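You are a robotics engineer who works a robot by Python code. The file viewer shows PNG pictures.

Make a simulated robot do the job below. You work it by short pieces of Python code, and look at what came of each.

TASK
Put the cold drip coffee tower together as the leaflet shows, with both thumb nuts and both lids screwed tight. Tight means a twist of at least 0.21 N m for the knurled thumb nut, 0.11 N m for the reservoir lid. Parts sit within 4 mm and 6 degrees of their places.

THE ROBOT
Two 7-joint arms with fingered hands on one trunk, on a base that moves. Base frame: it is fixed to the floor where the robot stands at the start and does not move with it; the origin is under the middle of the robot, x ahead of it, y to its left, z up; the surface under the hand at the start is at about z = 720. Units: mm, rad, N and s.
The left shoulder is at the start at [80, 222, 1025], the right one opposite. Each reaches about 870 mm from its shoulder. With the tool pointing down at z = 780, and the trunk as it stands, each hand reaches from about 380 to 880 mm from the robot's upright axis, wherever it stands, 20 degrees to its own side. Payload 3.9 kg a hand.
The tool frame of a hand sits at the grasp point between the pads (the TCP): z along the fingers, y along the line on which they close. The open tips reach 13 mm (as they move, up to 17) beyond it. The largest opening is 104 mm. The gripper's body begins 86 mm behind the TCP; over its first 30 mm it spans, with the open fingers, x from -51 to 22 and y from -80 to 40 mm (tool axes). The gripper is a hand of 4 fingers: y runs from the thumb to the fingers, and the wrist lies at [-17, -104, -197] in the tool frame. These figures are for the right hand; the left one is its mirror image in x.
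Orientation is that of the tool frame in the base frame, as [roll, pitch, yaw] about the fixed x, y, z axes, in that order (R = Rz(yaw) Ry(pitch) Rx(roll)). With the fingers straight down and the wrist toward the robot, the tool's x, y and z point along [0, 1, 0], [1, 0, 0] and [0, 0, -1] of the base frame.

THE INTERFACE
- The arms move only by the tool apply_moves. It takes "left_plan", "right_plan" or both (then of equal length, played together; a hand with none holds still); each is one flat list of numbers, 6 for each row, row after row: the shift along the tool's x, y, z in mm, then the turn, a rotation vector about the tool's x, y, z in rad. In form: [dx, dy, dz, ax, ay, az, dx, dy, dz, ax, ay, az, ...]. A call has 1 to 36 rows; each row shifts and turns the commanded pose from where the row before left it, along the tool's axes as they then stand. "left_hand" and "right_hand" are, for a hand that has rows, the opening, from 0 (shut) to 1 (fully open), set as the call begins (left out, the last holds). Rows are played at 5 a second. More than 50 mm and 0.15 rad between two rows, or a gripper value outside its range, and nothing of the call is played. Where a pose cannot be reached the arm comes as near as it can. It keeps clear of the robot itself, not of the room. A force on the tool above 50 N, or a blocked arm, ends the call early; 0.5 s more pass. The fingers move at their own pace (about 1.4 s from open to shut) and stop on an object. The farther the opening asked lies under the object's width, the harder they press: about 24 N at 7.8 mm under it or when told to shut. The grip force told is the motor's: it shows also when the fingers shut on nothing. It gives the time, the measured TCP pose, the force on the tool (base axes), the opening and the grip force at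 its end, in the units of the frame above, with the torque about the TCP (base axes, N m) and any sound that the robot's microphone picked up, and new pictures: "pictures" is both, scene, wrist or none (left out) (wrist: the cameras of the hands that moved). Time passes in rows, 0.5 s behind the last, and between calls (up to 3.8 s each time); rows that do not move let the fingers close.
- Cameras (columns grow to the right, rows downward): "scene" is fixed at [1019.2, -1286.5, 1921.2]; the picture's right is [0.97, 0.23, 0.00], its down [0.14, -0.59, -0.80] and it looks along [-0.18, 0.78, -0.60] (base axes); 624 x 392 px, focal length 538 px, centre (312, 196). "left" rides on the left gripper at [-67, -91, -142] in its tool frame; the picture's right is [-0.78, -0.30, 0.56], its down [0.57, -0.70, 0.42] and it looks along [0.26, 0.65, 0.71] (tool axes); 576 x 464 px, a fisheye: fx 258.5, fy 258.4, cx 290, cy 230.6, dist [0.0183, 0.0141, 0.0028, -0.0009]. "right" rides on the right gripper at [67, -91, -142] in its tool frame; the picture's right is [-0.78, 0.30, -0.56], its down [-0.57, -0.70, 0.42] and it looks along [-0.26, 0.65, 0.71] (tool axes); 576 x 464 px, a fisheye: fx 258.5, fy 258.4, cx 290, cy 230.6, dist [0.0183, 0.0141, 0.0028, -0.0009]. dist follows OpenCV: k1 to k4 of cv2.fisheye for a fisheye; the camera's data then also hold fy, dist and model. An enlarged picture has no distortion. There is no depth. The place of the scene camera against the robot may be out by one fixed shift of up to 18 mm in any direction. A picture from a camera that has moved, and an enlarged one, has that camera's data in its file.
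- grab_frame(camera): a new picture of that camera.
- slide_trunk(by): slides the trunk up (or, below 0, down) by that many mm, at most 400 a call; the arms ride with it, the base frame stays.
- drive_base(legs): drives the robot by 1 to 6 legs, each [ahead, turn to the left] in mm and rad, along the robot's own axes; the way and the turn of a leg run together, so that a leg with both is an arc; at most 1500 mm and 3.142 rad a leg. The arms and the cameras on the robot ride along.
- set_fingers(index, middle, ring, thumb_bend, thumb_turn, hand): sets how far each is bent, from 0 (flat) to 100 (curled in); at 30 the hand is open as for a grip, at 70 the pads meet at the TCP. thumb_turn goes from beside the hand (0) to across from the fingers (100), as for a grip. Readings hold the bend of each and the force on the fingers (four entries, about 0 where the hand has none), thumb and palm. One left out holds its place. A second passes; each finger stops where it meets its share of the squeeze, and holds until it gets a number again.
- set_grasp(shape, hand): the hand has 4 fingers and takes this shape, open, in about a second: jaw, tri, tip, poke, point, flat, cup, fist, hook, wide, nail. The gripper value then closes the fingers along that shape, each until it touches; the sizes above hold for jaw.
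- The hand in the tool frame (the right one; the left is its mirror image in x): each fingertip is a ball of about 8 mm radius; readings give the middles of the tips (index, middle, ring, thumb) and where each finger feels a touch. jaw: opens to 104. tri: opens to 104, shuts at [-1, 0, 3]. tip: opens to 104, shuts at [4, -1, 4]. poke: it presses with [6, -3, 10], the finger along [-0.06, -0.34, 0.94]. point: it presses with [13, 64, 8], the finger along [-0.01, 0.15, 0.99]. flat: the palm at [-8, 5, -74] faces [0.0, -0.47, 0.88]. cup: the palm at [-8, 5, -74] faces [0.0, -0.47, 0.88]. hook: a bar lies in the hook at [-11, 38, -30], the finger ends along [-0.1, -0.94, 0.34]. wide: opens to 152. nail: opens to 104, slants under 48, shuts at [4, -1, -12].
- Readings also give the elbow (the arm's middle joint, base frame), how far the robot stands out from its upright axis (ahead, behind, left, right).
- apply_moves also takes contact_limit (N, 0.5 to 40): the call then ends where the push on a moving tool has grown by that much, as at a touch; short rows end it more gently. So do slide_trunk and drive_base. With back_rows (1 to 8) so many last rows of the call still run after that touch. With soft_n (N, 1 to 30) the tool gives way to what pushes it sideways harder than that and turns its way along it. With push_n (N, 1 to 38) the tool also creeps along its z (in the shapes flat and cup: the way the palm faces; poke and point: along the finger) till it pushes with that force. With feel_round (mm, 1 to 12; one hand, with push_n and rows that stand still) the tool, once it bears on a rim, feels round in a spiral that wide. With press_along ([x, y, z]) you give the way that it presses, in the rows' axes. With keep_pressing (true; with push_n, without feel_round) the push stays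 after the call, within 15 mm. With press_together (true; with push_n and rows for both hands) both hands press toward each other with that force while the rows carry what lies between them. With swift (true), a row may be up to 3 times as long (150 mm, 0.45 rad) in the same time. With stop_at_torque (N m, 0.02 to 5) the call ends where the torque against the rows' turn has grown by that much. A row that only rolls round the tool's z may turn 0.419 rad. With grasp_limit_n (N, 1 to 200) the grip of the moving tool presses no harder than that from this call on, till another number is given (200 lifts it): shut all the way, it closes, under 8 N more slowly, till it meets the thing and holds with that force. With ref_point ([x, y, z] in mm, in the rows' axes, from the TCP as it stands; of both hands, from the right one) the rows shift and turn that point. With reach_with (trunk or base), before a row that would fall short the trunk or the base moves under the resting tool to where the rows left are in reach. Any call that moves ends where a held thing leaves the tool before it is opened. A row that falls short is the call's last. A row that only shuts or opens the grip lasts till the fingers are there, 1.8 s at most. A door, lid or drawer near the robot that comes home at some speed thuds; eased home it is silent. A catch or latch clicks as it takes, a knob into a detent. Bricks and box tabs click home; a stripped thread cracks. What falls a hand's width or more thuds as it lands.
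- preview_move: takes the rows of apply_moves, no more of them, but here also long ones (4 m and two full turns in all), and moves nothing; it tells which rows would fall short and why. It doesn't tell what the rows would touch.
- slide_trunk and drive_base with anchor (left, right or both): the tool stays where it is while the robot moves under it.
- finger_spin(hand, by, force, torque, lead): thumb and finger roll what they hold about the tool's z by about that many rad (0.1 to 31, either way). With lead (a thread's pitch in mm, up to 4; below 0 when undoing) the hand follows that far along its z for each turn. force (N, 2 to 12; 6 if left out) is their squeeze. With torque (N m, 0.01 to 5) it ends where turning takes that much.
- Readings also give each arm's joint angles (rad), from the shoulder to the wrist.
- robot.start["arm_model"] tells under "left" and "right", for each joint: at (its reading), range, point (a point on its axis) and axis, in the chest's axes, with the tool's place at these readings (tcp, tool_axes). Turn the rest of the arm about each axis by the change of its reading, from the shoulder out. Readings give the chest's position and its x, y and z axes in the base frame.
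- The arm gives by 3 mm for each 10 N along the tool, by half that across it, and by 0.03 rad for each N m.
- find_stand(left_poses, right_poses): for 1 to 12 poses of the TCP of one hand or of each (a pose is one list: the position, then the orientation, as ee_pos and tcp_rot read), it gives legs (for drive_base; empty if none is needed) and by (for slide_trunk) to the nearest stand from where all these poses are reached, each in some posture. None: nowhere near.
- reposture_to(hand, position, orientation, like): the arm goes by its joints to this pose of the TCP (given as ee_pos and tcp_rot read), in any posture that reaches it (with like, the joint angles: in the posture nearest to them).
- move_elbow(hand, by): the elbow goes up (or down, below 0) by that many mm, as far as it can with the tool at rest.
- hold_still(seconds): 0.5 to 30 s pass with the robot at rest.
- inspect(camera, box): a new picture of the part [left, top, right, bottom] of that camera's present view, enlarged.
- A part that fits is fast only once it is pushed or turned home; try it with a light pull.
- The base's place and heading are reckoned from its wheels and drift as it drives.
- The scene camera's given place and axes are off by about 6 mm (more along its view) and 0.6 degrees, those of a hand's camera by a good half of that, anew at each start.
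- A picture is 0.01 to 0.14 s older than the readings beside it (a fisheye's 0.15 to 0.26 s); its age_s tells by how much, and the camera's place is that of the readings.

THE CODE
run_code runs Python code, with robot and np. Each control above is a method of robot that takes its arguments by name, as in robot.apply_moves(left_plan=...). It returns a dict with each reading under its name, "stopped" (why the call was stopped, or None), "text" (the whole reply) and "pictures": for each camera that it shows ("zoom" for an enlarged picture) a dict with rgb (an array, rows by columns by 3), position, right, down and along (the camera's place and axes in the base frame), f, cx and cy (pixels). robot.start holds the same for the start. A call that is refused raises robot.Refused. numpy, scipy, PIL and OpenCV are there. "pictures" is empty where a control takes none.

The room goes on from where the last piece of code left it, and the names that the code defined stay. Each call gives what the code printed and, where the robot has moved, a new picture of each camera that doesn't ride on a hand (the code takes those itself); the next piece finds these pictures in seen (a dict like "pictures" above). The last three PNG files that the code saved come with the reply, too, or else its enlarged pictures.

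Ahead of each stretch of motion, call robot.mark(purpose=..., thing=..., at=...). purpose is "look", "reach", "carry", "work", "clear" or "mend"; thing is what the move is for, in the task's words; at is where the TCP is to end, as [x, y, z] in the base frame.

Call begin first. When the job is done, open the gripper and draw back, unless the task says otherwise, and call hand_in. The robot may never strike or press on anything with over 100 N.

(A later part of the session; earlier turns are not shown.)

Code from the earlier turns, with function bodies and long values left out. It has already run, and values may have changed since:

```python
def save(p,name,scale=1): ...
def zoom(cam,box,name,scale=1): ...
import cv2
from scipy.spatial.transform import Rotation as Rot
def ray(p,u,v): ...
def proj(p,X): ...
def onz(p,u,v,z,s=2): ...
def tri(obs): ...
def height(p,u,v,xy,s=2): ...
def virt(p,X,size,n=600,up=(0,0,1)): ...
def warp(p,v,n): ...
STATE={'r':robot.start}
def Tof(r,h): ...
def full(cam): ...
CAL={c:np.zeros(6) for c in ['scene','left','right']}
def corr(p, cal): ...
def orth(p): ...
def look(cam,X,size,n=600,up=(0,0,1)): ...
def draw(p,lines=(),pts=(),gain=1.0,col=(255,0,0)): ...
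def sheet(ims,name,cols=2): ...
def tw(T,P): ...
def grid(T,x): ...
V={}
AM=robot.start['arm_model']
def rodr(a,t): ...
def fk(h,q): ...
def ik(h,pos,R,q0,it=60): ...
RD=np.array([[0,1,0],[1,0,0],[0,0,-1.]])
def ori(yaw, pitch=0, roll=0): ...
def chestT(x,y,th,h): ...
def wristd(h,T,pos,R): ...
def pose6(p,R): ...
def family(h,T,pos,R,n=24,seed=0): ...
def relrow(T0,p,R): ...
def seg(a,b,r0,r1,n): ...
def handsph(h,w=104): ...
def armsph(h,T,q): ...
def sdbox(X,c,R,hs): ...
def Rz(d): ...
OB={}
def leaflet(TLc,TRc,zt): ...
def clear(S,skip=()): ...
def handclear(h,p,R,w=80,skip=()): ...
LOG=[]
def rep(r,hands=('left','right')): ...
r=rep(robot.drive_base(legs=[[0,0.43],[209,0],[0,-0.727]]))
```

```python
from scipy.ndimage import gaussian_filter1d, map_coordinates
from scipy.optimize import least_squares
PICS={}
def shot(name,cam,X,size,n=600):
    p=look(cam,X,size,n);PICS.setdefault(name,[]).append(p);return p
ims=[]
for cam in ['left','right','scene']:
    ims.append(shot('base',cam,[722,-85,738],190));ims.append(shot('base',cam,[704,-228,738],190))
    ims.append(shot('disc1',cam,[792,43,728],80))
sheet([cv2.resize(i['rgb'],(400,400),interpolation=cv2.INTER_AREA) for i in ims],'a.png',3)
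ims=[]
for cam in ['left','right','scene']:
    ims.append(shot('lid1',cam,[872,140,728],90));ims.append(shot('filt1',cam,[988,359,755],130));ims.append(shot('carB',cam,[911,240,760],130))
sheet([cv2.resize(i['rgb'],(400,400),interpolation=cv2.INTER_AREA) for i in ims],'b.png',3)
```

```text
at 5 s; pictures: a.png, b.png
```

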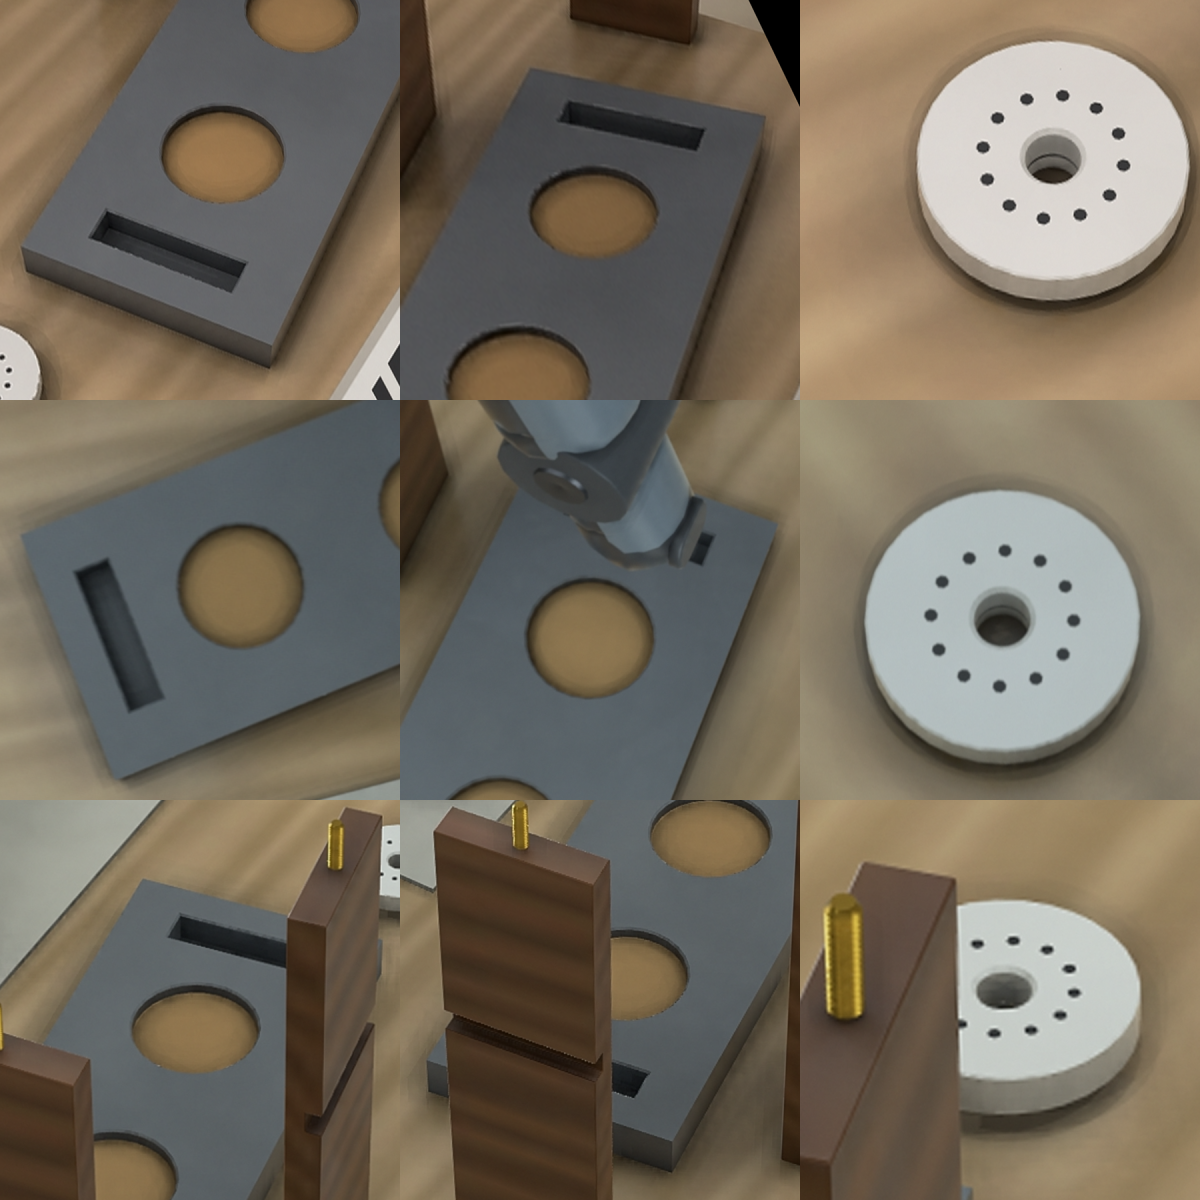

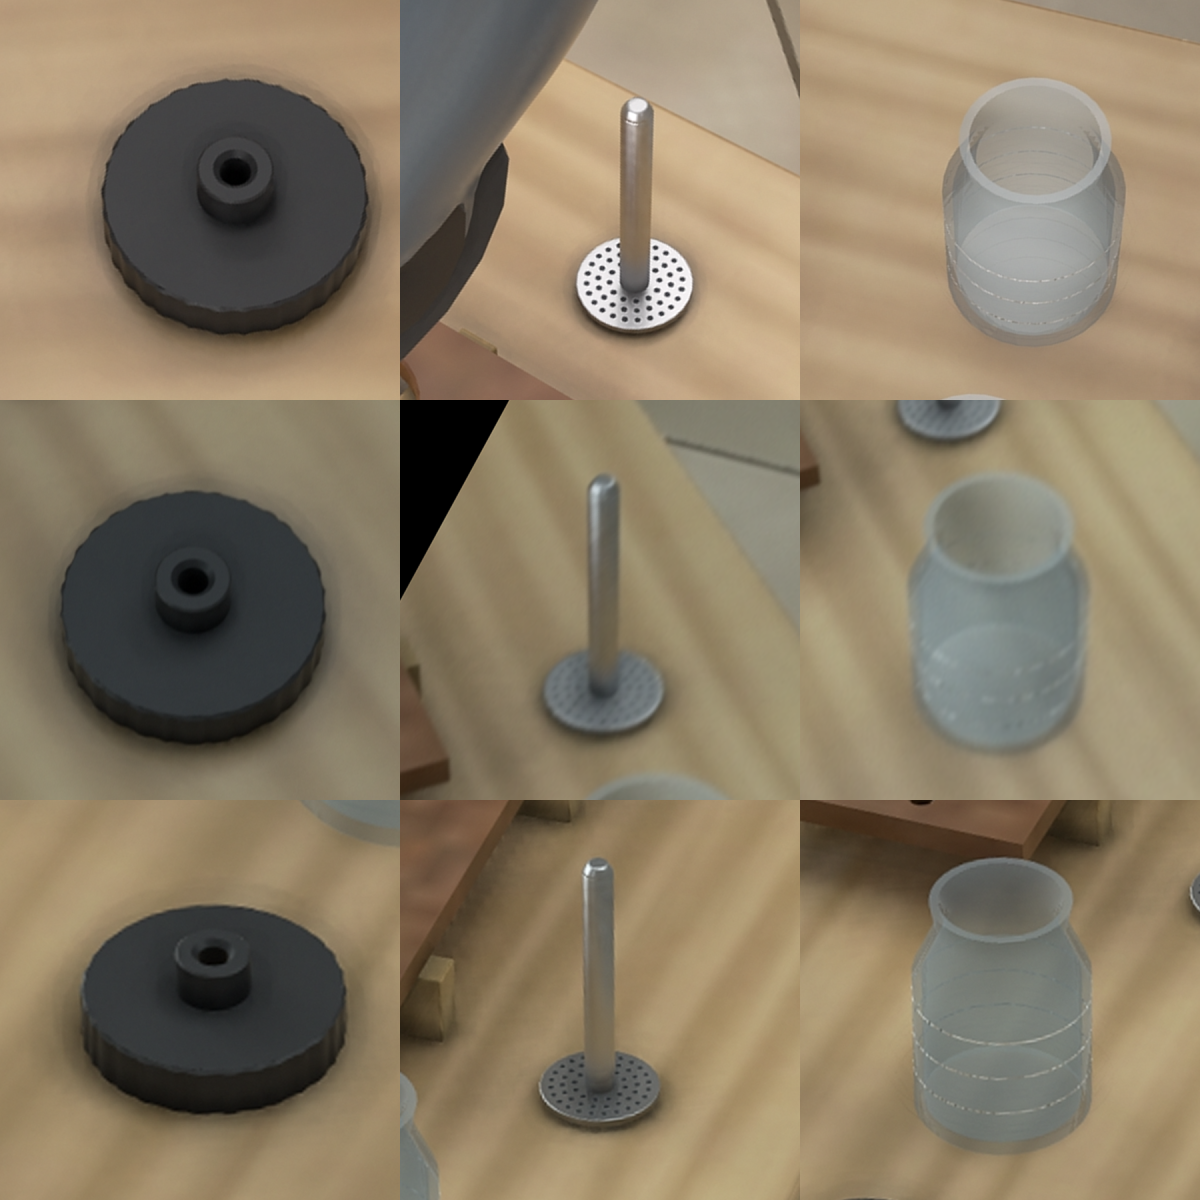

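```python
def rc(p,cal=None):
    return corr(p,CAL[p['cam']] if cal is None else cal[p['cam']])
def line(a,b,n=20,m=0.06):
    t=np.linspace(m,1-m,n)[:,None];a=np.array(a,float);b=np.array(b,float)
    return a+(b-a)*t,np.tile((b-a)/np.linalg.norm(b-a),(n,1))
def circ(c,r,n=40,a0=0,a1=360,R=np.eye(3)):
    t=np.radians(np.linspace(a0,a1,n,endpoint=(a1-a0<360)))
    return np.array(c)+r*np.c_[np.cos(t),np.sin(t),0*t]@R.T,np.c_[-np.sin(t),np.cos(t),0*t]@R.T
def cat(L): return np.vstack([l[0] for l in L]),np.vstack([l[1] for l in L])
def azi(p,c,R=np.eye(3)):
    d=R.T@(p['P0']-np.array(c));return np.degrees(np.arctan2(d[1],d[0]))
def edges(p,P,Tn,w,thr=2.0,sig=1.3):
    if 'fl' not in p: p['fl']=np.sqrt(p['rgb'].astype(np.float32))*16
    uv=proj(p,P);t=proj(p,P+Tn*.5)-uv;t/=np.linalg.norm(t,axis=1)[:,None]+1e-9;nr=np.c_[-t[:,1],t[:,0]]
    s=np.arange(-w-4,w+4.01,.5);prof=0
    for k in(-3,-1.5,0,1.5,3):
        G=(uv[:,None,:]+nr[:,None,:]*s[None,:,None]+t[:,None,:]*k).astype(np.float32)
        prof=prof+cv2.remap(p['fl'],G[...,0],G[...,1],cv2.INTER_LINEAR)/5
    g=np.linalg.norm(gaussian_filter1d(prof,sig*2,axis=1,order=1),axis=2)*2
    gw=g*np.exp(-.5*(s/(w*1.0))**2);gw[:,np.abs(s)>w]=0
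    ismax=np.zeros_like(g,bool);ismax[:,1:-1]=(g[:,1:-1]>=g[:,:-2])&(g[:,1:-1]>=g[:,2:]);gw=gw*ismax
    i=np.clip(gw.argmax(1),1,len(s)-2);k=np.arange(len(P))
    a,b,c=g[k,i-1],g[k,i],g[k,i+1];d=s[i]+.5*np.clip(.5*(a-c)/(a-2*b+c-1e-9),-1,1)
    H,W=p['rgb'].shape[:2];m=uv+nr*d[:,None]
    ok=(gw[k,i]>0)&(b>thr)&(uv[:,0]>6)&(uv[:,0]<W-6)&(uv[:,1]>6)&(uv[:,1]<H-6)
    return m,nr,ok
def fit(model,x0,pics,free,sched=(12,6,3),thr=2.0,verbose=True,prior=None):
    x=dict(x0);pc=[rc(p) for p in pics]
    for w in sched:
        E=[edges(p,*model(x,p),w,thr) for p in pc]
        def res(v):
            y=dict(x);y.update(zip(free,v))
            o=[((proj(p,model(y,p)[0])-m)*nr).sum(1)[ok] for p,(m,nr,ok) in zip(pc,E)]
            if prior: o.append(np.array([(y[k]-x0[k])/s for k,s in prior.items()]))
            return np.concatenate(o)
        s=least_squares(res,[x[k] for k in free],loss='cauchy',f_scale=max(.7,w/5),diff_step=None,x_scale=1.0)
        x.update(zip(free,s.x))
    if verbose: print({k:round(float(x[k]),2) for k in free},'n',[int(e[2].sum()) for e in E],'med',round(float(np.median(np.abs(s.fun))),2))
    return x
def over(model,x,p,gain=1.0):
    q=rc(p);im=np.clip(p['rgb']*gain,0,255).astype(np.uint8).copy()
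    for u,v in proj(q,model(x,q)[0]):
        if abs(u)<5000 and abs(v)<5000: cv2.circle(im,(int(u*16),int(v*16)),16,(255,0,0),-1,cv2.LINE_AA,4)
    return im
def m_base(x,p):
    R=Rz(x['yaw']);c=np.array([x['x'],x['y'],x['z']]);f=lambda v,u,z=0:c+R@np.array([v,u,z]);L=[]
    def rect(v,u0,u1,n1,n2):
        return [line(f(-v,u0),f(v,u0),n1),line(f(-v,u1),f(v,u1),n1),line(f(-v,u0),f(-v,u1),n2),line(f(v,u0),f(v,u1),n2)]
    L+=rect(x['W']/2,-x['L']/2,x['L']/2,16,36)
    for s in(-1,1):
        L+=rect(x['sl']/2,s*x['su']-x['sw']/2,s*x['su']+x['sw']/2,12,4)
        h=f(0,s*x['hu']);a=azi(p,h);L.append(circ(h,x['hr'],24,a-80,a+80))
    return cat(L)
OBS=[]  # (name,pic,u,v)
def ob(name,p,u,v,s=1): OBS.append((name,p,(u+.5)/s-.5,(v+.5)/s-.5))
B=PICS['base'];s=2/3
for p,d in zip(B,[dict(FL=(22,247),NL=(271,345),NLb=(271,367),LFo=(89,238),LFi=(105,208),LNi=(247,262),LNo=(236,292)),
 dict(FR=(131,68),NR=(365,116),RFo=(167,100),RFi=(158,122),RNo=(306,129),RNi=(298,150)),
 dict(FL=(22,135),NL=(120,379),LFo=(74,169),LFi=(109,158),LNi=(165,297),LNo=(130,313)),dict(NR=(376,123),RNo=(315,135),RNi=(307,164)),
 dict(NL=(143,79),LNo=(180,115),LNi=(168,138)),dict(NR=(27,260),FR=(272,340),RFi=(250,270),RFo=(239,297))]):
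    for k,q in d.items(): ob('b'+k,p,*q,s)
for p,q in zip(PICS['disc1'],[(253,157),(202,218),(204,187)]): ob('disc1',p,*q,s)
for p,q in zip(PICS['lid1'],[(235,168),(193,176),(213,151)]): ob('lid1',p,*q,s)
for p,q in zip(PICS['filt1'],[(238,105),(204,81),(198,62)]): ob('filt1',p,*q,s)
for p,q in zip(PICS['carB'],[(236,141),(200,127),(201,100)]): ob('carB',p,*q,s)
def trin(name,cal=None):
    return tri([(rc(p,cal),u,v,1) for n,p,u,v in OBS if n==name])
for n in sorted(set(o[0] for o in OBS)):
    if sum(o[0]==n for o in OBS)>1: print(n,*trin(n))
```

```text
bFL [787.91 -27.54 751.78] [0.1, 0.1]
bFR [ 758.08 -309.31  744.65] [4.4, 4.4]
bLFi [758.18 -57.19 753.73] [0.6, 0.6]
bLFo [761.21 -40.76 751.75] [0.4, 0.4]
bLNi [692.59 -50.63 742.72] [4.0, 3.9, 5.4]
bLNo [693.84 -33.4  743.01] [4.8, 4.0, 5.8]
bNL [670.72 -13.28 743.24] [2.9, 3.6, 5.0]
bNR [ 633.65 -290.    742.2 ] [4.5, 4.2, 5.2]
bRFi [ 736.58 -270.78  744.38] [4.4, 4.4]
bRFo [ 735.76 -288.06  744.09] [4.9, 4.9]
bRNi [ 659.51 -250.5   756.38] [1.0, 1.0]
bRNo [ 658.31 -266.17  756.  ] [0.2, 0.2]
carB [907.69 232.16 803.4 ] [4.2, 2.6, 4.7]
disc1 [789.03  36.15 737.44] [4.0, 3.6, 5.0]
filt1 [984.12 348.28 812.54] [4.1, 2.4, 4.7]
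lid1 [870.7  136.39 744.1 ] [4.1, 3.3, 4.7]
at 5 s; pictures: none, as the robot has not moved
```

```python
FL_,FR_=full('left'),full('right')
FAR={}
for n,(a,b) in dict(plate=((595,172),(520,170)),basket=((527,88),(660,120)),chair=((830,170),(450,370))).items():
    FAR[n]=tri([(FL_,*a,2),(FR_,*b,2)])[0];print(n,FAR[n])
o,d=ray(FL_,175,80);FAR['kitchen']=o+d*3000
o,d=ray(FL_,95,190);FAR['coffee']=o+d*1800
print(FAR)
FARS=dict(plate=600,basket=700,kitchen=1300,coffee=800)
def farshots(cams):
    out=[]
    for cam in cams:
        F=full(cam)
        for n,sz in FARS.items():
            u,v=proj(F,FAR[n])[0]
            if 30<u<546 and 30<v<434 and np.hypot(u-290,v-230)<270: out.append(shot('far_'+n,cam,FAR[n],sz))
    return out
ims=farshots(['left','right'])
sheet([cv2.resize(i['rgb'],(300,300),interpolation=cv2.INTER_AREA) for i in ims],'a.png',4)
ims=[shot('post2top','left',[817,-250,985],110),shot('post2top','scene',[817,-250,985],110),shot('post1top','right',[715,-378,985],110),shot('post1top','scene',[715,-378,985],110),
shot('disc2','right',[490,-282,728],80),shot('disc2','scene',[490,-282,728],80),shot('rack','left',[660,400,790],170),shot('rack','scene',[660,400,790],170),shot('carA','left',[804,248,760],130)]
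sheet([cv2.resize(i['rgb'],(400,400),interpolation=cv2.INTER_AREA) for i in ims],'b.png',3)
```

```text
plate [1528.5  -138.87  787.86]
basket [2458.07 -525.46  787.92]
chair [ 941.79 -113.28  890.35]
{'plate': array([1528.5 , -138.87,  787.86]), 'basket': array([2458.07, -525.46,  787.92]), 'chair': array([ 941.79, -113.28,  890.35]), 'kitchen': array([3603.01,    4.21,  948.44]), 'coffee': array([2276.87,  939.43, 1061.75])}
at 5 s; pictures: a.png, b.png
```

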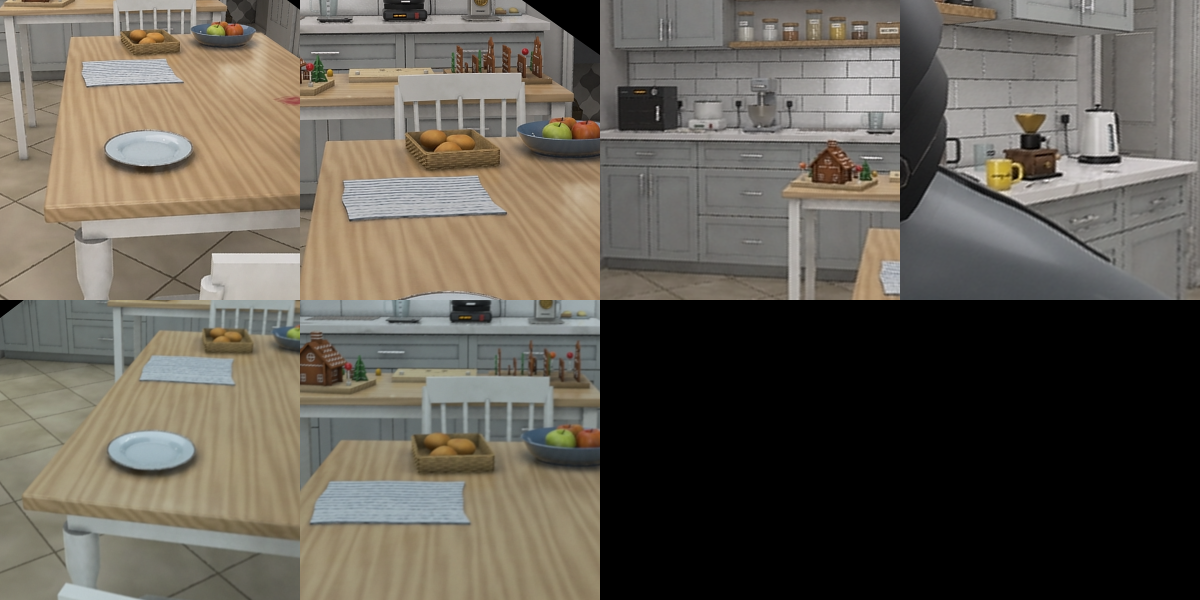

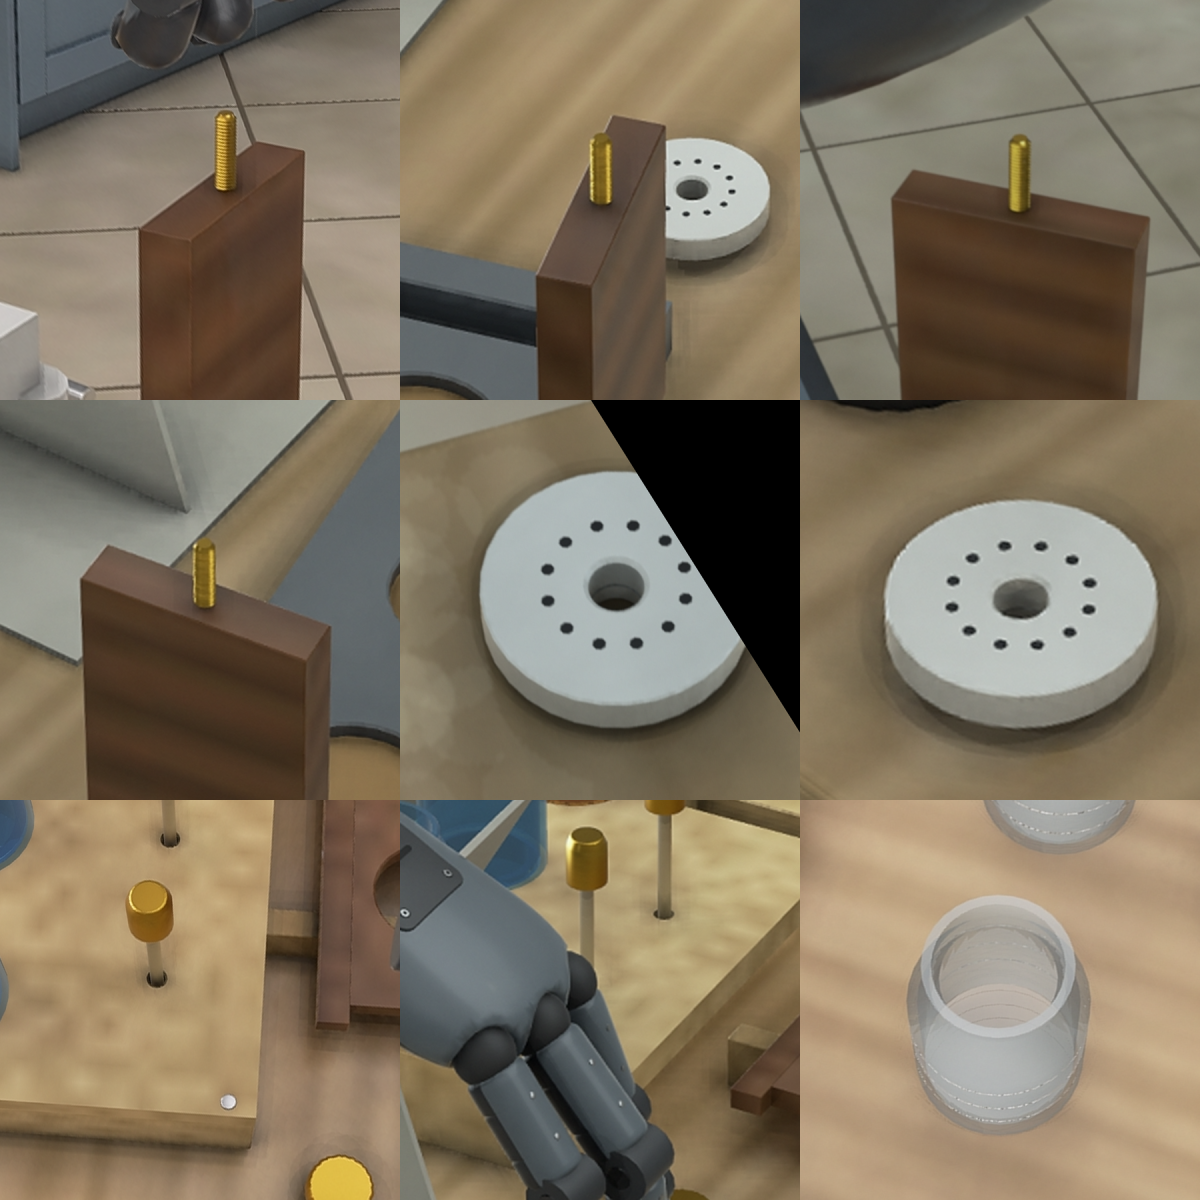

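```python
s=2/3
for p,d in zip(ims,[dict(p2Lf=(140,230),p2Ln=(190,239),p2Rf=(257,142),p2Rn=(304,150)),dict(p2Rn=(137,276),p2Rf=(191,284),p2Ln=(212,115),p2Lf=(265,125)),
 dict(p1Fp=(92,198),p1Np=(333,248),p1Fm=(112,170),p1Nm=(349,215)),dict(p1Nm=(81,178),p1Fm=(306,260),p1Np=(108,145),p1Fp=(330,226)),
 dict(disc2=(216.5,184)),dict(disc2=(221,195)),dict(screw=(228,301),nh1=(157,179),nh2=(170,39),nt1=(149,97)),dict(nh2=(264,114),nt1=(187,35)),dict(carA=(198,166))]):
    for k,q in d.items(): ob(k,p,*q,s)
ob('screw',V['rack_s'],391,567);ob('nh1',V['rack_s'],381,484);ob('carA',V['car_s'],293,131)
def Tch(r=None):
    r=r or STATE['r'];T=np.eye(4);U,_,W=np.linalg.svd(np.array(r['chest axes']).T);T[:3,:3]=U@W;T[:3,3]=r['chest position'];return T
def sweep(h,T,pos,R,q0,step=.08):
    Ti=np.linalg.inv(T);pl=tw(Ti,pos)[0];Rl=Ti[:3,:3]@R;rg=np.array(AM[h]['range'])
    q,e=ik(h,pl,Rl,q0,100)
    if e>2e-3: return []
    out=[q]
    for sg in(1,-1):
        qq=q.copy();prev=None;L=[]
        for i in range(90):
            p,Rc,P,A=fk(h,qq);J=np.vstack([np.cross(A,p-P).T/300,A.T]);n=np.linalg.svd(J)[2][-1]
            if prev is None: n=n*sg*np.sign(n[2])
            elif n@prev<0:n=-n
            prev=n;qn=qq+n*step
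            if (qn<rg[:,0]+.04).any() or (qn>rg[:,1]-.04).any(): break
            qq,e=ik(h,pl,Rl,qn,10)
            if e>2e-3:break
            L.append(qq)
        out=out+L if sg==1 else L[::-1]+out
    return out
def elb(h,T,q): return tw(T,fk(h,q)[2][3])[0]
qL=np.array([ .9,.9,-1.4,1.4,.8,-.7,1.2])
for hh in (200,260):
  T=Tch();T[2,3]+=hh
  for n,p,yaws in [('carA',(803,246,795),(-50,)),('carB',(908,235,795),(-50,)),('putL',(719,-105,812),(-50,-70)),('putR',(706,-209,812),(-50,-70)),('cupL',(719,-105,905),(-20,)),('shelf',(635,-147,885),(-7,))]:
    for yaw in yaws:
        f=sweep('left',T,p,ori(yaw),qL)
        print(hh,n,yaw,handclear('left',p,ori(yaw),60),[(int(elb('left',T,q)[2]),clear(armsph('left',T,q))[0],round(float(q[6]),1)) for q in f[::8]])
```

```text
200 carA -50 (17, 'sheet', 51) [(952, 5, 1.8), (948, 32, 2.1), (977, 54, 2.3), (1032, 66, 2.4), (1094, 71, 2.4), (1146, 74, 2.4), (1183, 74, 2.2), (1208, 74, 1.9), (1225, 74, 1.5), (1234, 74, 1.1), (1236, 74, 0.7), (1219, 74, 0.3), (1181, 74, 0.1), (1126, 73, -0.1), (1051, 68, -0.2), (982, 57, -0.5), (946, 33, -0.7), (952, 3, -1.0), (988, -17, -1.2)]
200 carB -50 (106, 'sheet', 51) [(1231, 117, -1.0), (1212, 116, -0.7), (1178, 112, -0.5), (1128, 103, -0.4), (1071, 84, -0.5), (1020, 56, -0.6), (996, 16, -0.8), (1005, -18, -1.0), (1039, -13, -1.2), (1085, 17, -1.4), (1135, 48, -1.6), (1180, 72, -1.7)]
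200 putL -50 (6, 'sheet', 51) [(1290, 28, 2.6), (1265, 28, 2.1), (1220, 28, 1.7), (1153, 22, 1.3), (1076, 1, 0.9), (1004, -24, 0.6), (959, -30, 0.2), (957, -34, -0.1)]
200 putL -70 (12, 'sheet', 51) [(1221, 51, 2.9), (1240, 52, 2.6), (1245, 52, 2.2), (1242, 52, 1.7), (1225, 51, 1.2), (1181, 44, 0.8), (1112, 23, 0.5), (1038, -11, 0.2), (980, -31, -0.1), (959, -38, -0.4)]
200 putR -50 (23, 'sheet', 51) [(1267, 42, 2.4), (1244, 42, 1.9), (1191, 38, 1.5), (1117, 25, 1.1), (1045, -8, 0.8), (997, -26, 0.5), (986, -28, 0.2)]
200 putR -70 (26, 'sheet', 51) [(1200, 59, 2.9), (1222, 62, 2.7), (1232, 63, 2.3), (1236, 63, 1.8), (1227, 63, 1.3), (1188, 57, 0.9), (1120, 36, 0.6), (1051, -2, 0.3), (1004, -26, -0.0), (994, -23, -0.3)]
200 cupL -20 (62, 'sheet', 51) [(1385, 81, 2.5), (1333, 81, 2.1), (1251, 81, 1.9), (1158, 81, 1.6), (1066, 54, 1.3), (996, 34, 1.0), (965, 34, 0.7)]
200 shelf -7 (8, 'sheet', 3) [(1383, 56, 2.8), (1375, 56, 2.6), (1318, 56, 2.4), (1227, 56, 2.2), (1127, 56, 1.9), (1040, 51, 1.6), (981, 49, 1.3), (960, 52, 1.0)]
260 carA -50 (17, 'sheet', 51) [(1011, 11, 1.7), (1006, 34, 1.9), (1029, 52, 2.1), (1073, 64, 2.2), (1125, 70, 2.3), (1169, 73, 2.2), (1201, 74, 2.0), (1221, 74, 1.6), (1234, 74, 1.2), (1240, 74, 0.8), (1235, 74, 0.4), (1202, 74, 0.0), (1149, 72, -0.2), (1083, 66, -0.4), (1027, 52, -0.6), (1003, 32, -0.8), (1015, 6, -1.1), (1051, -8, -1.4), (1099, -2, -1.6), (1155, 17, -1.8), (1214, 37, -2.0)]
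260 carB -50 (106, 'sheet', 51) [(1233, 114, -1.1), (1215, 113, -0.8), (1182, 107, -0.6), (1137, 92, -0.6), (1092, 69, -0.7), (1065, 39, -0.8), (1064, 14, -1.0), (1087, 14, -1.2), (1122, 34, -1.4), (1159, 58, -1.5), (1191, 76, -1.6)]
260 putL -50 (6, 'sheet', 51) [(1294, 28, 2.7), (1269, 28, 2.2), (1228, 28, 1.7), (1169, 23, 1.3), (1102, 7, 0.9), (1044, -10, 0.5), (1013, -21, 0.1), (1020, -20, -0.2)]
260 putL -70 (12, 'sheet', 51) [(1020, -19, 2.2), (1031, -16, 2.5), (1069, 1, 2.7), (1123, 24, 2.9), (1180, 42, 2.9), (1223, 50, 2.8), (1241, 52, 2.5), (1245, 52, 2.1), (1241, 51, 1.6), (1223, 50, 1.1), (1181, 42, 0.7), (1119, 21, 0.3), (1058, -4, 0.0), (1022, -19, -0.3), (1023, -17, -0.6)]
260 putR -50 (23, 'sheet', 51) [(1264, 42, 2.3), (1237, 41, 1.8), (1186, 36, 1.4), (1123, 22, 1.0), (1071, 0, 0.7), (1047, -10, 0.3)]
260 putR -70 (26, 'sheet', 51) [(1059, -1, 2.4), (1077, 6, 2.6), (1110, 24, 2.8), (1149, 42, 2.9), (1184, 53, 2.9), (1210, 58, 2.7), (1226, 61, 2.4), (1234, 62, 1.9), (1234, 62, 1.5), (1215, 59, 1.0), (1165, 48, 0.6), (1108, 23, 0.3), (1066, 1, -0.0), (1056, -4, -0.3)]
260 cupL -20 (62, 'sheet', 51) [(1395, 81, 2.5), (1343, 81, 2.2), (1263, 81, 1.9), (1174, 81, 1.6), (1092, 67, 1.3), (1034, 52, 0.9), (1016, 53, 0.6)]
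260 shelf -7 (8, 'sheet', 3) [(1396, 56, 2.8), (1365, 56, 2.6), (1292, 56, 2.3), (1201, 56, 2.1), (1113, 56, 1.8), (1047, 56, 1.5), (1016, 56, 1.2)]
at 5 s; pictures: none, as the robot has not moved
```

```python
robot.mark(purpose='reach',thing='carafe',at=[730,281,1071])
r=rep(robot.slide_trunk(by=200,anchor='left'))
print(r['chest position'],r['chest axes'])
ims=farshots(['right'])
ims=[shot('base','right',[722,-85,738],190),shot('base','right',[704,-228,738],190),shot('disc1','right',[792,43,728],80),shot('lid1','right',[872,140,728],90),
shot('post2top','right',[817,-250,985],110),shot('post1top','right',[715,-378,985],110),shot('disc2','right',[490,-282,728],80),shot('filt1','right',[988,359,755],130),shot('carA','right',[804,248,760],130)]
sheet([cv2.resize(i['rgb'],(400,400),interpolation=cv2.INTER_AREA) for i in ims],'b.png',3)
```

```text
t 8.5 stopped None
  left [730.1, 281.3, 1070.3] yaw/pitch/roll -16.7 -0.0 -0.1 F [-0.2, 0.0, 0.8] M [0.03, 0.02, 0.0] w 104.0 gf 0.0 
    q [-0.054, 1.052, 0.269, 2.429, 0.958, -1.564, 0.595] elbow [409.2, 522.4, 1083.0]
  right [725.1, -137.0, 1270.0] yaw/pitch/roll -16.7 -0.1 0.0 F [-0.6, -0.5, 0.5] M [0.01, 0.03, 0.02] w 103.7 gf 0.1 
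    q [1.625, 0.93, -0.836, 1.504, -1.901, 1.698, -2.302] elbow [405.6, -346.1, 1318.5]
[185.3, 87.4, 1220.5] [[0.9578, -0.2873, 0.0001], [0.2873, 0.9578, 0.0], [-0.0001, 0.0, 1.0]]
at 8 s; pictures: scene, b.png
```

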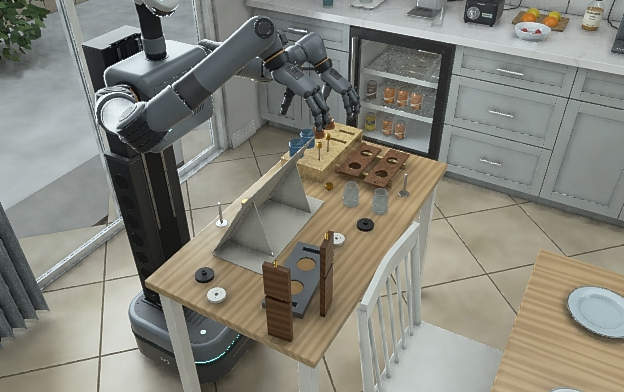

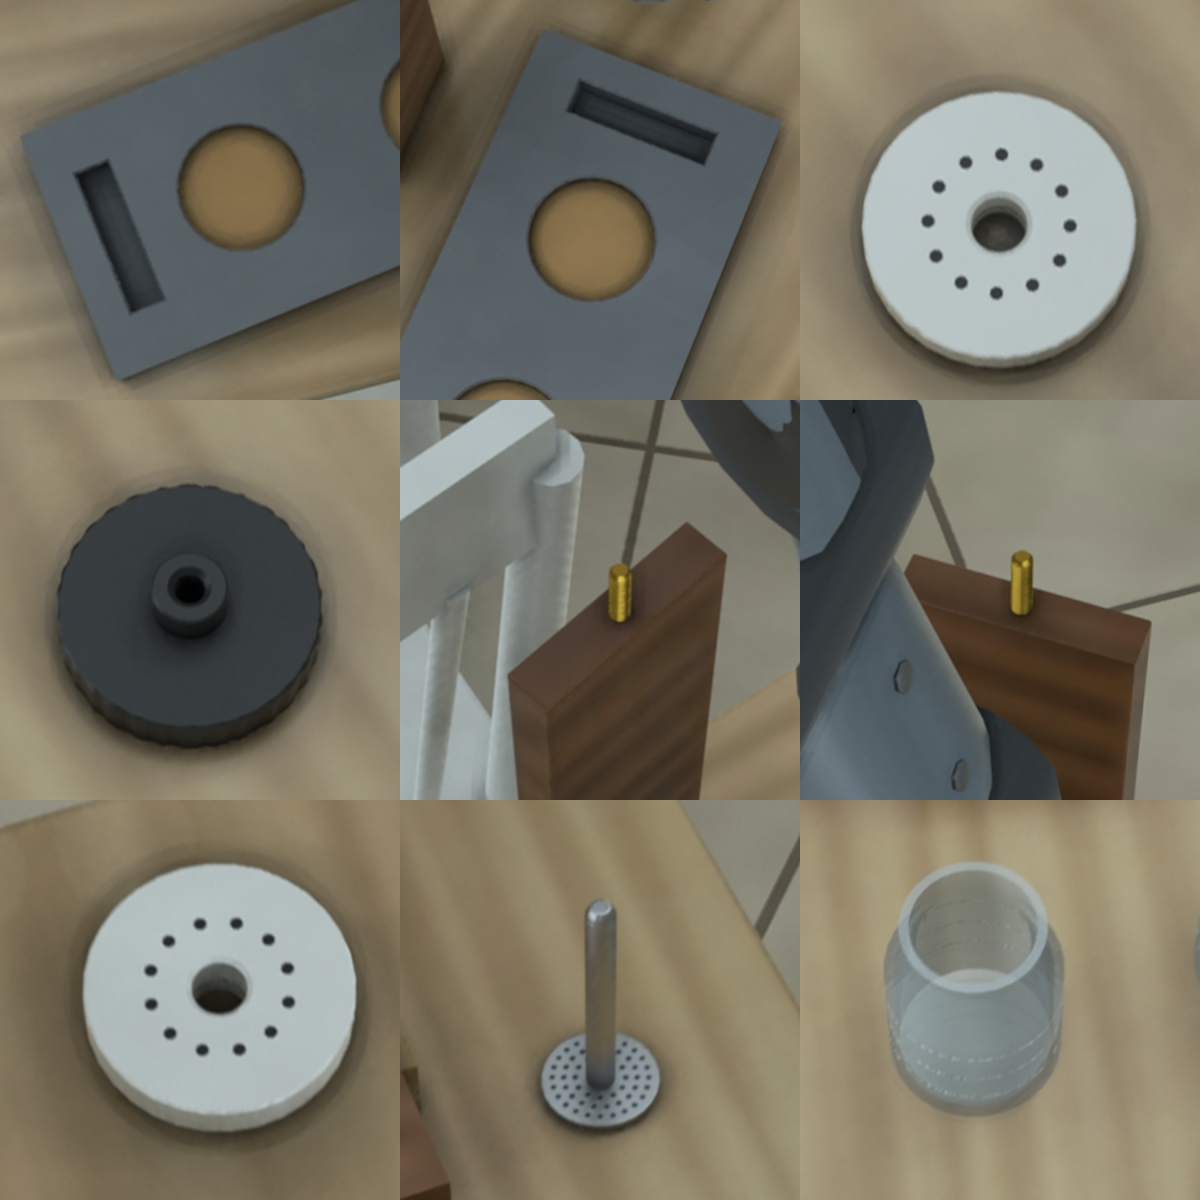

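```python
s=2/3
for p,d in zip(ims,[dict(bFL=(22,136),bNL=(121,379),bLFo=(74,172),bLFi=(110,159),bLNi=(165,299),bLNo=(130,315)),dict(bFR=(144,29),bNR=(380,121),bRFo=(179,78),bRFi=(166,111),bRNo=(319,134),bRNi=(306,166)),
 dict(disc1=(199,223.5)),dict(lid1=(190,185)),dict(p2Lf=(109,276),p2Ln=(148,311),p2Rf=(287,122),p2Rn=(327,155)),dict(p1Fm=(114,153),p1Nm=(352,221),p1Np=(334,264)),dict(disc2=(219.5,186.5)),dict(filt1=(201,107)),dict(carA=(174,127))]):
    for k,q in d.items(): ob(k,p,*q,s)
sift=cv2.SIFT_create(1500)
def feats(p):
    if 'kp' not in p:
        g=cv2.cvtColor(p['rgb'],cv2.COLOR_RGB2GRAY);g=cv2.GaussianBlur(g,(0,0),0.8)
        k,d=sift.detectAndCompute(g,(cv2.erode((g>3).astype(np.uint8),np.ones((15,15)))));p['kp']=np.array([x.pt for x in k]).reshape(-1,2);p['de']=d
    return p['kp'],p['de']
def rays(p,uv):
    d=((uv[:,0]-p['cx'])/p['f'])[:,None]*p['right']+((uv[:,1]-p['cy'])/p['f'])[:,None]*p['down']+p['along'];return d/np.linalg.norm(d,axis=1)[:,None]
MATCH={}
def epi(a,b,ua,ub):
    da,db=rays(a,ua),rays(b,ub);t=b['position']-a['position'];t=t/np.linalg.norm(t)
    n=np.cross(t,da);n/=np.linalg.norm(n,axis=1)[:,None];return (n*db).sum(1)
def matchall():
    for k,L in PICS.items():
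        if not k.startswith('far_'): continue
        for i in range(len(L)):
            for j in range(i+1,len(L)):
                if (k,i,j) in MATCH: continue
                a,b=L[i],L[j];MATCH[(k,i,j)]=None
                if np.linalg.norm(a['P0']-b['P0'])<40: continue
                (ka,da),(kb,db)=feats(a),feats(b)
                if da is None or db is None or len(kb)<3: continue
                m=[x for x,y in cv2.BFMatcher().knnMatch(da,db,k=2) if x.distance<.7*y.distance]
                if len(m)<8: continue
                ua=ka[[x.queryIdx for x in m]];ub=kb[[x.trainIdx for x in m]]
                e=epi(rc(a),rc(b),ua,ub);ok=np.abs(e-np.median(e))<.004
                if ok.sum()>=8: MATCH[(k,i,j)]=(a,b,ua[ok][:40],ub[ok][:40])
SAMEZ=[['bFL','bNL','bFR','bNR','bLFo','bLFi','bLNi','bLNo','bRFo','bRFi','bRNo','bRNi'],['p1Fm','p1Fp','p1Nm','p1Np','p2Lf','p2Ln','p2Rf','p2Rn'],['disc1','disc2'],['carA','carB'],['nh1','nh2']]
PT={};EXTRA=[]
def BA(verbose=True):
    matchall();MM=[m for m in MATCH.values() if m]
    names=[n for n in sorted(set(o[0] for o in OBS)) if sum(o[0]==n for o in OBS)>1]
    O=[o for o in OBS if o[0] in names];idx=np.array([names.index(o[0]) for o in O])
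    stops=sorted(set((p['cam'],p['t']) for p in [o[1] for o in O]+[m[i] for m in MM for i in(0,1)] if p['cam']!='scene'))
    A0=np.array([o[1]['A0'] for o in O]);P0=np.array([o[1]['P0'] for o in O])
    D0=np.array([(o[2]-o[1]['cx'])/o[1]['f']*o[1]['right0']+(o[3]-o[1]['cy'])/o[1]['f']*o[1]['down0']+o[1]['along0'] for o in O]);D0/=np.linalg.norm(D0,axis=1)[:,None]
    Dl=np.einsum('nji,nj->ni',A0,D0);cams=['scene','left','right']
    ci=np.array([cams.index(o[1]['cam']) for o in O]);si=np.array([stops.index((o[1]['cam'],o[1]['t'])) if o[1]['cam']!='scene' else len(stops) for o in O])
    sig=np.array([[15,15,15,.012,.012,.012],[3,3,3,.006,.006,.006],[3,3,3,.006,.006,.006]]);ss=np.array([.3,.3,.3,.0008,.0008,.0008])
    def unpack(v):
        return v[:18].reshape(3,6)*sig,np.vstack([v[18:18+6*len(stops)].reshape(-1,6)*ss,np.zeros(6)])
    def geom(v):
        C,S=unpack(v);c=C[ci]+S[si]
        o=P0+np.einsum('nij,nj->ni',A0,c[:,:3]);d=np.einsum('nij,nj->ni',A0,Rot.from_rotvec(c[:,3:]).apply(Dl))
        M=np.eye(3)-d[:,:,None]*d[:,None,:];A=np.zeros((len(names),3,3));b=np.zeros((len(names),3))
        np.add.at(A,idx,M);np.add.at(b,idx,np.einsum('nij,nj->ni',M,o))
        X=np.linalg.solve(A,b[...,None])[...,0];return X,np.einsum('nij,nj->ni',M,X[idx]-o)
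    def res(v,parts=False):
        X,e=geom(v);C,S=unpack(v);out=[v,e.ravel()/.35];zz=[]
        for g in SAMEZ:
            z=np.array([X[names.index(n),2] for n in g if n in names])
            if len(z)>1: zz.append((z-z.mean())/.8)
        ee=[]
        for a,b,ua,ub in MM:
            f=lambda p:corr(p,C[cams.index(p['cam'])]+S[stops.index((p['cam'],p['t']))])
            ee.append(epi(f(a),f(b),ua,ub)/.0012)
        ex=[np.atleast_1d(f(dict(zip(names,X)),dict(zip(cams,C)))) for f in EXTRA]
        if parts: return e,ee,zz,ex
        return np.concatenate(out+zz+ee+ex)
    v0=np.r_[(np.array([CAL[c] for c in cams])/sig).ravel(),np.zeros(6*len(stops))]
    s=least_squares(res,v0,loss='soft_l1',f_scale=2)
    C,S=unpack(s.x);X,e=geom(s.x);cov=np.linalg.inv(s.jac.T@s.jac);sd=np.sqrt(np.diag(cov))[:18].reshape(3,6)*sig
    for i,c in enumerate(cams):
        CAL[c]=C[i];print(c,C[i,:3],C[i,3:]*1000,'sd',sd[i,:3],sd[i,3:]*1000)
    PT.update(zip(names,X));en=np.linalg.norm(e,axis=1)
    e,ee,zz,ex=res(s.x,True)
    print('rms',np.sqrt((en**2).mean()),'far pairs',len(MM),'epi med',np.median(np.abs(np.concatenate(ee)))*1.2 if ee else 0,'worst',[(O[i][0],O[i][1]['cam'],O[i][1]['t'],round(en[i],1)) for i in np.argsort(-en)[:4]],'extra',ex)
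    if verbose: print({n:PT[n].round(1).tolist() for n in names})
BA()
```

```text
scene [-6.43  4.84  2.09] [2.24 1.09 6.25] sd [5.83 3.56 4.67] [1.75 3.17 2.77]
left [-1.83  1.45  0.03] [-1.75 -3.97  3.56] sd [2.27 2.27 2.21] [2.75 2.29 3.01]
right [1.75 0.79 1.1 ] [ 4.47  1.04 -1.28] sd [2.25 2.22 2.18] [2.72 2.27 2.89]
rms 0.39313303495211355 far pairs 5 epi med 0.39092939568671303 worst [('bLNo', 'left', 5.0, np.float64(1.2)), ('bRNi', 'right', 5.0, np.float64(1.1)), ('bNL', 'left', 5.0, np.float64(1.1)), ('bNL', 'right', 5.0, np.float64(0.9))] extra []
{'bFL': [793.1, -29.6, 739.1], 'bFR': [755.2, -307.2, 740.7], 'bLFi': [762.6, -60.3, 740.5], 'bLFo': [765.6, -42.9, 739.3], 'bLNi': [691.7, -50.5, 739.7], 'bLNo': [693.1, -33.0, 739.9], 'bNL': [669.8, -13.3, 739.9], 'bNR': [632.7, -290.8, 739.9], 'bRFi': [733.7, -268.9, 740.6], 'bRFo': [732.7, -286.5, 740.3], 'bRNi': [661.8, -259.6, 741.2], 'bRNo': [660.3, -276.9, 739.5], 'carA': [800.0, 252.9, 801.0], 'carB': [907.6, 233.7, 801.3], 'disc1': [788.7, 36.7, 734.6], 'disc2': [489.5, -283.6, 733.4], 'filt1': [984.0, 350.0, 811.1], 'lid1': [870.6, 137.6, 741.6], 'nh1': [645.8, 423.8, 776.7], 'nh2': [666.5, 491.8, 776.4], 'nt1': [646.1, 425.3, 854.2], 'p1Fm': [744.3, -393.4, 984.2], 'p1Fp': [746.5, -378.4, 983.9], 'p1Nm': [675.5, -381.8, 984.1], 'p1Np': [678.3, -366.6, 983.7], 'p2Lf': [823.9, -219.0, 984.4], 'p2Ln': [808.8, -217.4, 984.6], 'p2Rf': [816.1, -288.0, 984.8], 'p2Rn': [801.0, -286.7, 984.4], 'screw': [663.5, 362.3, 777.1]}
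at 8 s; pictures: none, as the robot has not moved
```

```python
T=Tch()
qR=np.array([1.0,.9,-1.0,1.2,2.0,-1.2,-1.0])
for n,p,yaw in [('park',(711,-380,1090),81),('post1',(711,-380,965),81),('overL',(729,-47,1085),83),('slotL',(729,-47,975),83),('post2',(812,-253,965),-7),('slotR',(697,-273,975),83)]:
    f=sweep('right',T,p,ori(yaw),qR)
    print(n)
    for q in f[::7]: print('   ',elb('right',T,q).round(),q)
```

```text
park
    [ 392. -352. 1336.] [ 1.8   1.   -1.93  0.87  2.78 -1.52 -1.64]
    [ 380. -373. 1305.] [ 1.62  1.07 -1.52  0.94  2.49 -1.56 -1.51]
    [ 375. -384. 1267.] [ 1.41  1.06 -1.11  0.99  2.22 -1.65 -1.4 ]
    [ 380. -382. 1225.] [ 1.22  0.97 -0.7   1.01  1.93 -1.77 -1.32]
    [ 396. -364. 1185.] [ 1.11  0.81 -0.32  1.02  1.62 -1.94 -1.28]
post1
    [ 411. -352. 1280.] [ 1.6   0.92 -1.95  0.84  2.8  -1.36 -1.78]
    [ 392. -372. 1253.] [ 1.43  0.99 -1.56  0.91  2.48 -1.4  -1.65]
    [ 380. -382. 1217.] [ 1.24  0.99 -1.15  0.96  2.18 -1.48 -1.54]
    [ 376. -378. 1175.] [ 1.06  0.9  -0.75  0.99  1.88 -1.61 -1.46]
    [ 383. -358. 1135.] [ 0.94  0.74 -0.38  1.    1.56 -1.77 -1.43]
    [ 403. -324. 1108.] [ 0.91  0.55 -0.04  0.97  1.2  -1.93 -1.47]
overL
    [ 425. -271. 1395.] [ 2.07  0.75 -1.92  1.46  2.82 -0.92 -1.14]
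    [ 426. -308. 1350.] [ 1.85  0.83 -1.62  1.53  2.48 -0.98 -0.93]
    [ 429. -330. 1291.] [ 1.59  0.83 -1.29  1.57  2.17 -1.11 -0.77]
    [ 434. -330. 1222.] [ 1.34  0.74 -0.95  1.59  1.89 -1.3  -0.66]
    [ 440. -303. 1153.] [ 1.13  0.55 -0.64  1.59  1.62 -1.54 -0.62]
    [ 446. -247. 1099.] [ 1.    0.29 -0.37  1.57  1.32 -1.79 -0.65]
slotL
    [ 452. -270. 1344.] [ 1.89  0.66 -1.95  1.45  2.78 -0.76 -1.23]
    [ 445. -306. 1301.] [ 1.7   0.75 -1.69  1.52  2.41 -0.82 -1.01]
    [ 436. -328. 1243.] [ 1.45  0.77 -1.38  1.56  2.08 -0.96 -0.84]
    [ 427. -329. 1175.] [ 1.19  0.7  -1.06  1.58  1.78 -1.16 -0.75]
    [ 420. -301. 1106.] [ 0.97  0.52 -0.74  1.57  1.51 -1.4  -0.74]
    [ 414. -245. 1052.] [ 0.82  0.27 -0.47  1.55  1.21 -1.65 -0.79]
    [ 413. -173. 1027.] [ 0.76 -0.01 -0.22  1.51  0.89 -1.86 -0.92]
post2
    [ 426. -292. 1372.] [ 2.02  0.76 -2.51  1.62  1.16 -0.25  1.52]
    [ 408. -340. 1329.] [ 1.81  0.92 -2.16  1.63  1.15 -0.49  1.28]
    [ 392. -370. 1274.] [ 1.53  1.   -1.77  1.63  1.08 -0.7   1.12]
    [ 381. -381. 1212.] [ 1.24  0.98 -1.37  1.62  0.97 -0.9   0.97]
    [ 374. -370. 1144.] [ 0.98  0.85 -0.99  1.59  0.82 -1.09  0.8 ]
    [ 374. -331. 1079.] [ 0.8   0.63 -0.66  1.55  0.62 -1.26  0.6 ]
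    [ 382. -269. 1032.] [ 0.7   0.35 -0.36  1.5   0.37 -1.39  0.37]
    [ 396. -195. 1015.] [ 0.69  0.05 -0.08  1.44  0.09 -1.44  0.12]
    [ 414. -127. 1028.] [ 0.76 -0.22  0.23  1.39 -0.19 -1.43 -0.11]
slotR
    [ 390. -357. 1329.] [ 1.78  1.02 -2.02  1.33  2.79 -1.08 -1.6 ]
    [ 370. -384. 1289.] [ 1.55  1.1  -1.66  1.39  2.5  -1.14 -1.43]
    [ 357. -398. 1241.] [ 1.29  1.11 -1.27  1.43  2.24 -1.24 -1.3 ]
    [ 349. -397. 1185.] [ 1.04  1.03 -0.89  1.45  1.99 -1.39 -1.2 ]
    [ 351. -377. 1125.] [ 0.84  0.85 -0.53  1.45  1.72 -1.59 -1.14]
    [ 365. -334. 1072.] [ 0.74  0.6  -0.22  1.45  1.42 -1.83 -1.14]
at 8 s; pictures: none, as the robot has not moved
```

```python
def allsph(h,T,q,w=104):
    p,R,P,A=fk(h,q);S=handsph(h,w).copy();S[:,:3]=tw(T,S[:,:3]@R.T+p);return np.vstack([S,armsph(h,T,q)])
def gap(A,B): return float((np.linalg.norm(A[:,None,:3]-B[None,:,:3],axis=2)-A[:,None,3]-B[None,:,3]).min())
q0=np.array(STATE['r']['right_joint angles']);Ti=np.linalg.inv(T)
q1,e=ik('right',tw(Ti,(711,-380,1100))[0],Ti[:3,:3]@ori(81),[1.3,1.02,-0.9,1.0,2.08,-1.7,-1.36]);print(q1,e)
SL=allsph('left',T,STATE['r']['left_joint angles'])
for t in np.linspace(0,1,11):
    q=q0+(q1-q0)*t;S=allsph('right',T,q);print(tw(T,fk('right',q)[0])[0].round(),clear(S),round(gap(S,SL)))
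```

```text
[ 1.33  1.03 -0.9   1.    2.08 -1.72 -1.35] 0.0007542332128325134
[ 724. -138. 1269.] (257, 'post2', 26) 305
[ 726.  -48. 1306.] (297, 'post2', 26) 270
[ 729.   -0. 1398.] (332, 'sheet', 58) 277
[ 752.  -26. 1513.] (330, 'sheet', 58) 325
[ 800. -128. 1597.] (329, 'sheet', 58) 325
[ 858. -275. 1603.] (327, 'sheet', 58) 325
[ 899. -413. 1522.] (326, 'sheet', 58) 326
[ 905. -495. 1380.] (317, 'post1', 65) 326
[ 867. -502. 1233.] (232, 'post1', 38) 326
[ 796. -449. 1132.] (109, 'post1', 42) 326
[ 711. -380. 1100.] (95, 'post1', 42) 326
at 8 s; pictures: none, as the robot has not moved
```

```python
robot.mark(purpose='reach',thing='post',at=[711,-380,1100])
P=pose6((711,-380,1100),ori(81))
try:
    r=rep(robot.reposture_to(hand='right',position=P[:3],orientation=P[3:],like=[float(x) for x in q1]))
except robot.Refused as e: print('refused',e)
```

```text
t 14.0 stopped None
  left [730.6, 280.1, 1069.4] yaw/pitch/roll -16.7 -0.0 -0.1 F [-0.1, 0.1, -0.3] M [0.0, -0.02, 0.02] w 104.0 gf 0.0 
    q [-0.054, 1.054, 0.271, 2.429, 0.96, -1.562, 0.597] elbow [406.6, 521.6, 1082.7]
  right [711.4, -379.6, 1100.3] yaw/pitch/roll 81.1 0.0 -0.0 F [0.7, -0.5, 0.5] M [0.02, -0.01, 0.02] w 103.8 gf 0.0 
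    q [1.337, 1.031, -0.923, 0.995, 2.1, -1.714, -1.354] elbow [378.2, -383.1, 1255.1]
at 14 s; pictures: scene
```

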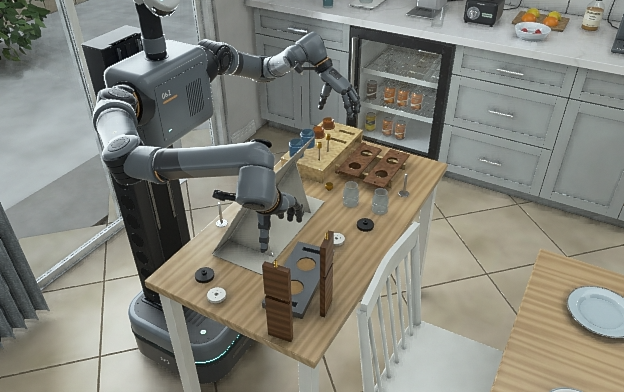

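```python
ims=farshots(['right']);print(len(ims))
ims=[shot('base','right',[722,-85,738],190),shot('base','right',[704,-228,738],190),shot('disc1','right',PT['disc1'],80),shot('lid1','right',PT['lid1'],90),
shot('post2top','right',[812,-253,985],110),shot('post1top','right',[711,-380,985],110),shot('disc2','right',PT['disc2'],80),shot('filt1','right',[984,350,765],130),shot('carA','right',[800,253,760],130)]
def grid9(ims,name='b.png',pts=None):
    sheet([cv2.resize(draw(rc(i),pts=pts if pts is not None else []),(400,400),interpolation=cv2.INTER_AREA) for i in ims],name,3)
grid9(ims)
save(full('right'),'a.png',1.5)
```

```text
2
at 14 s; pictures: b.png, a.png
```

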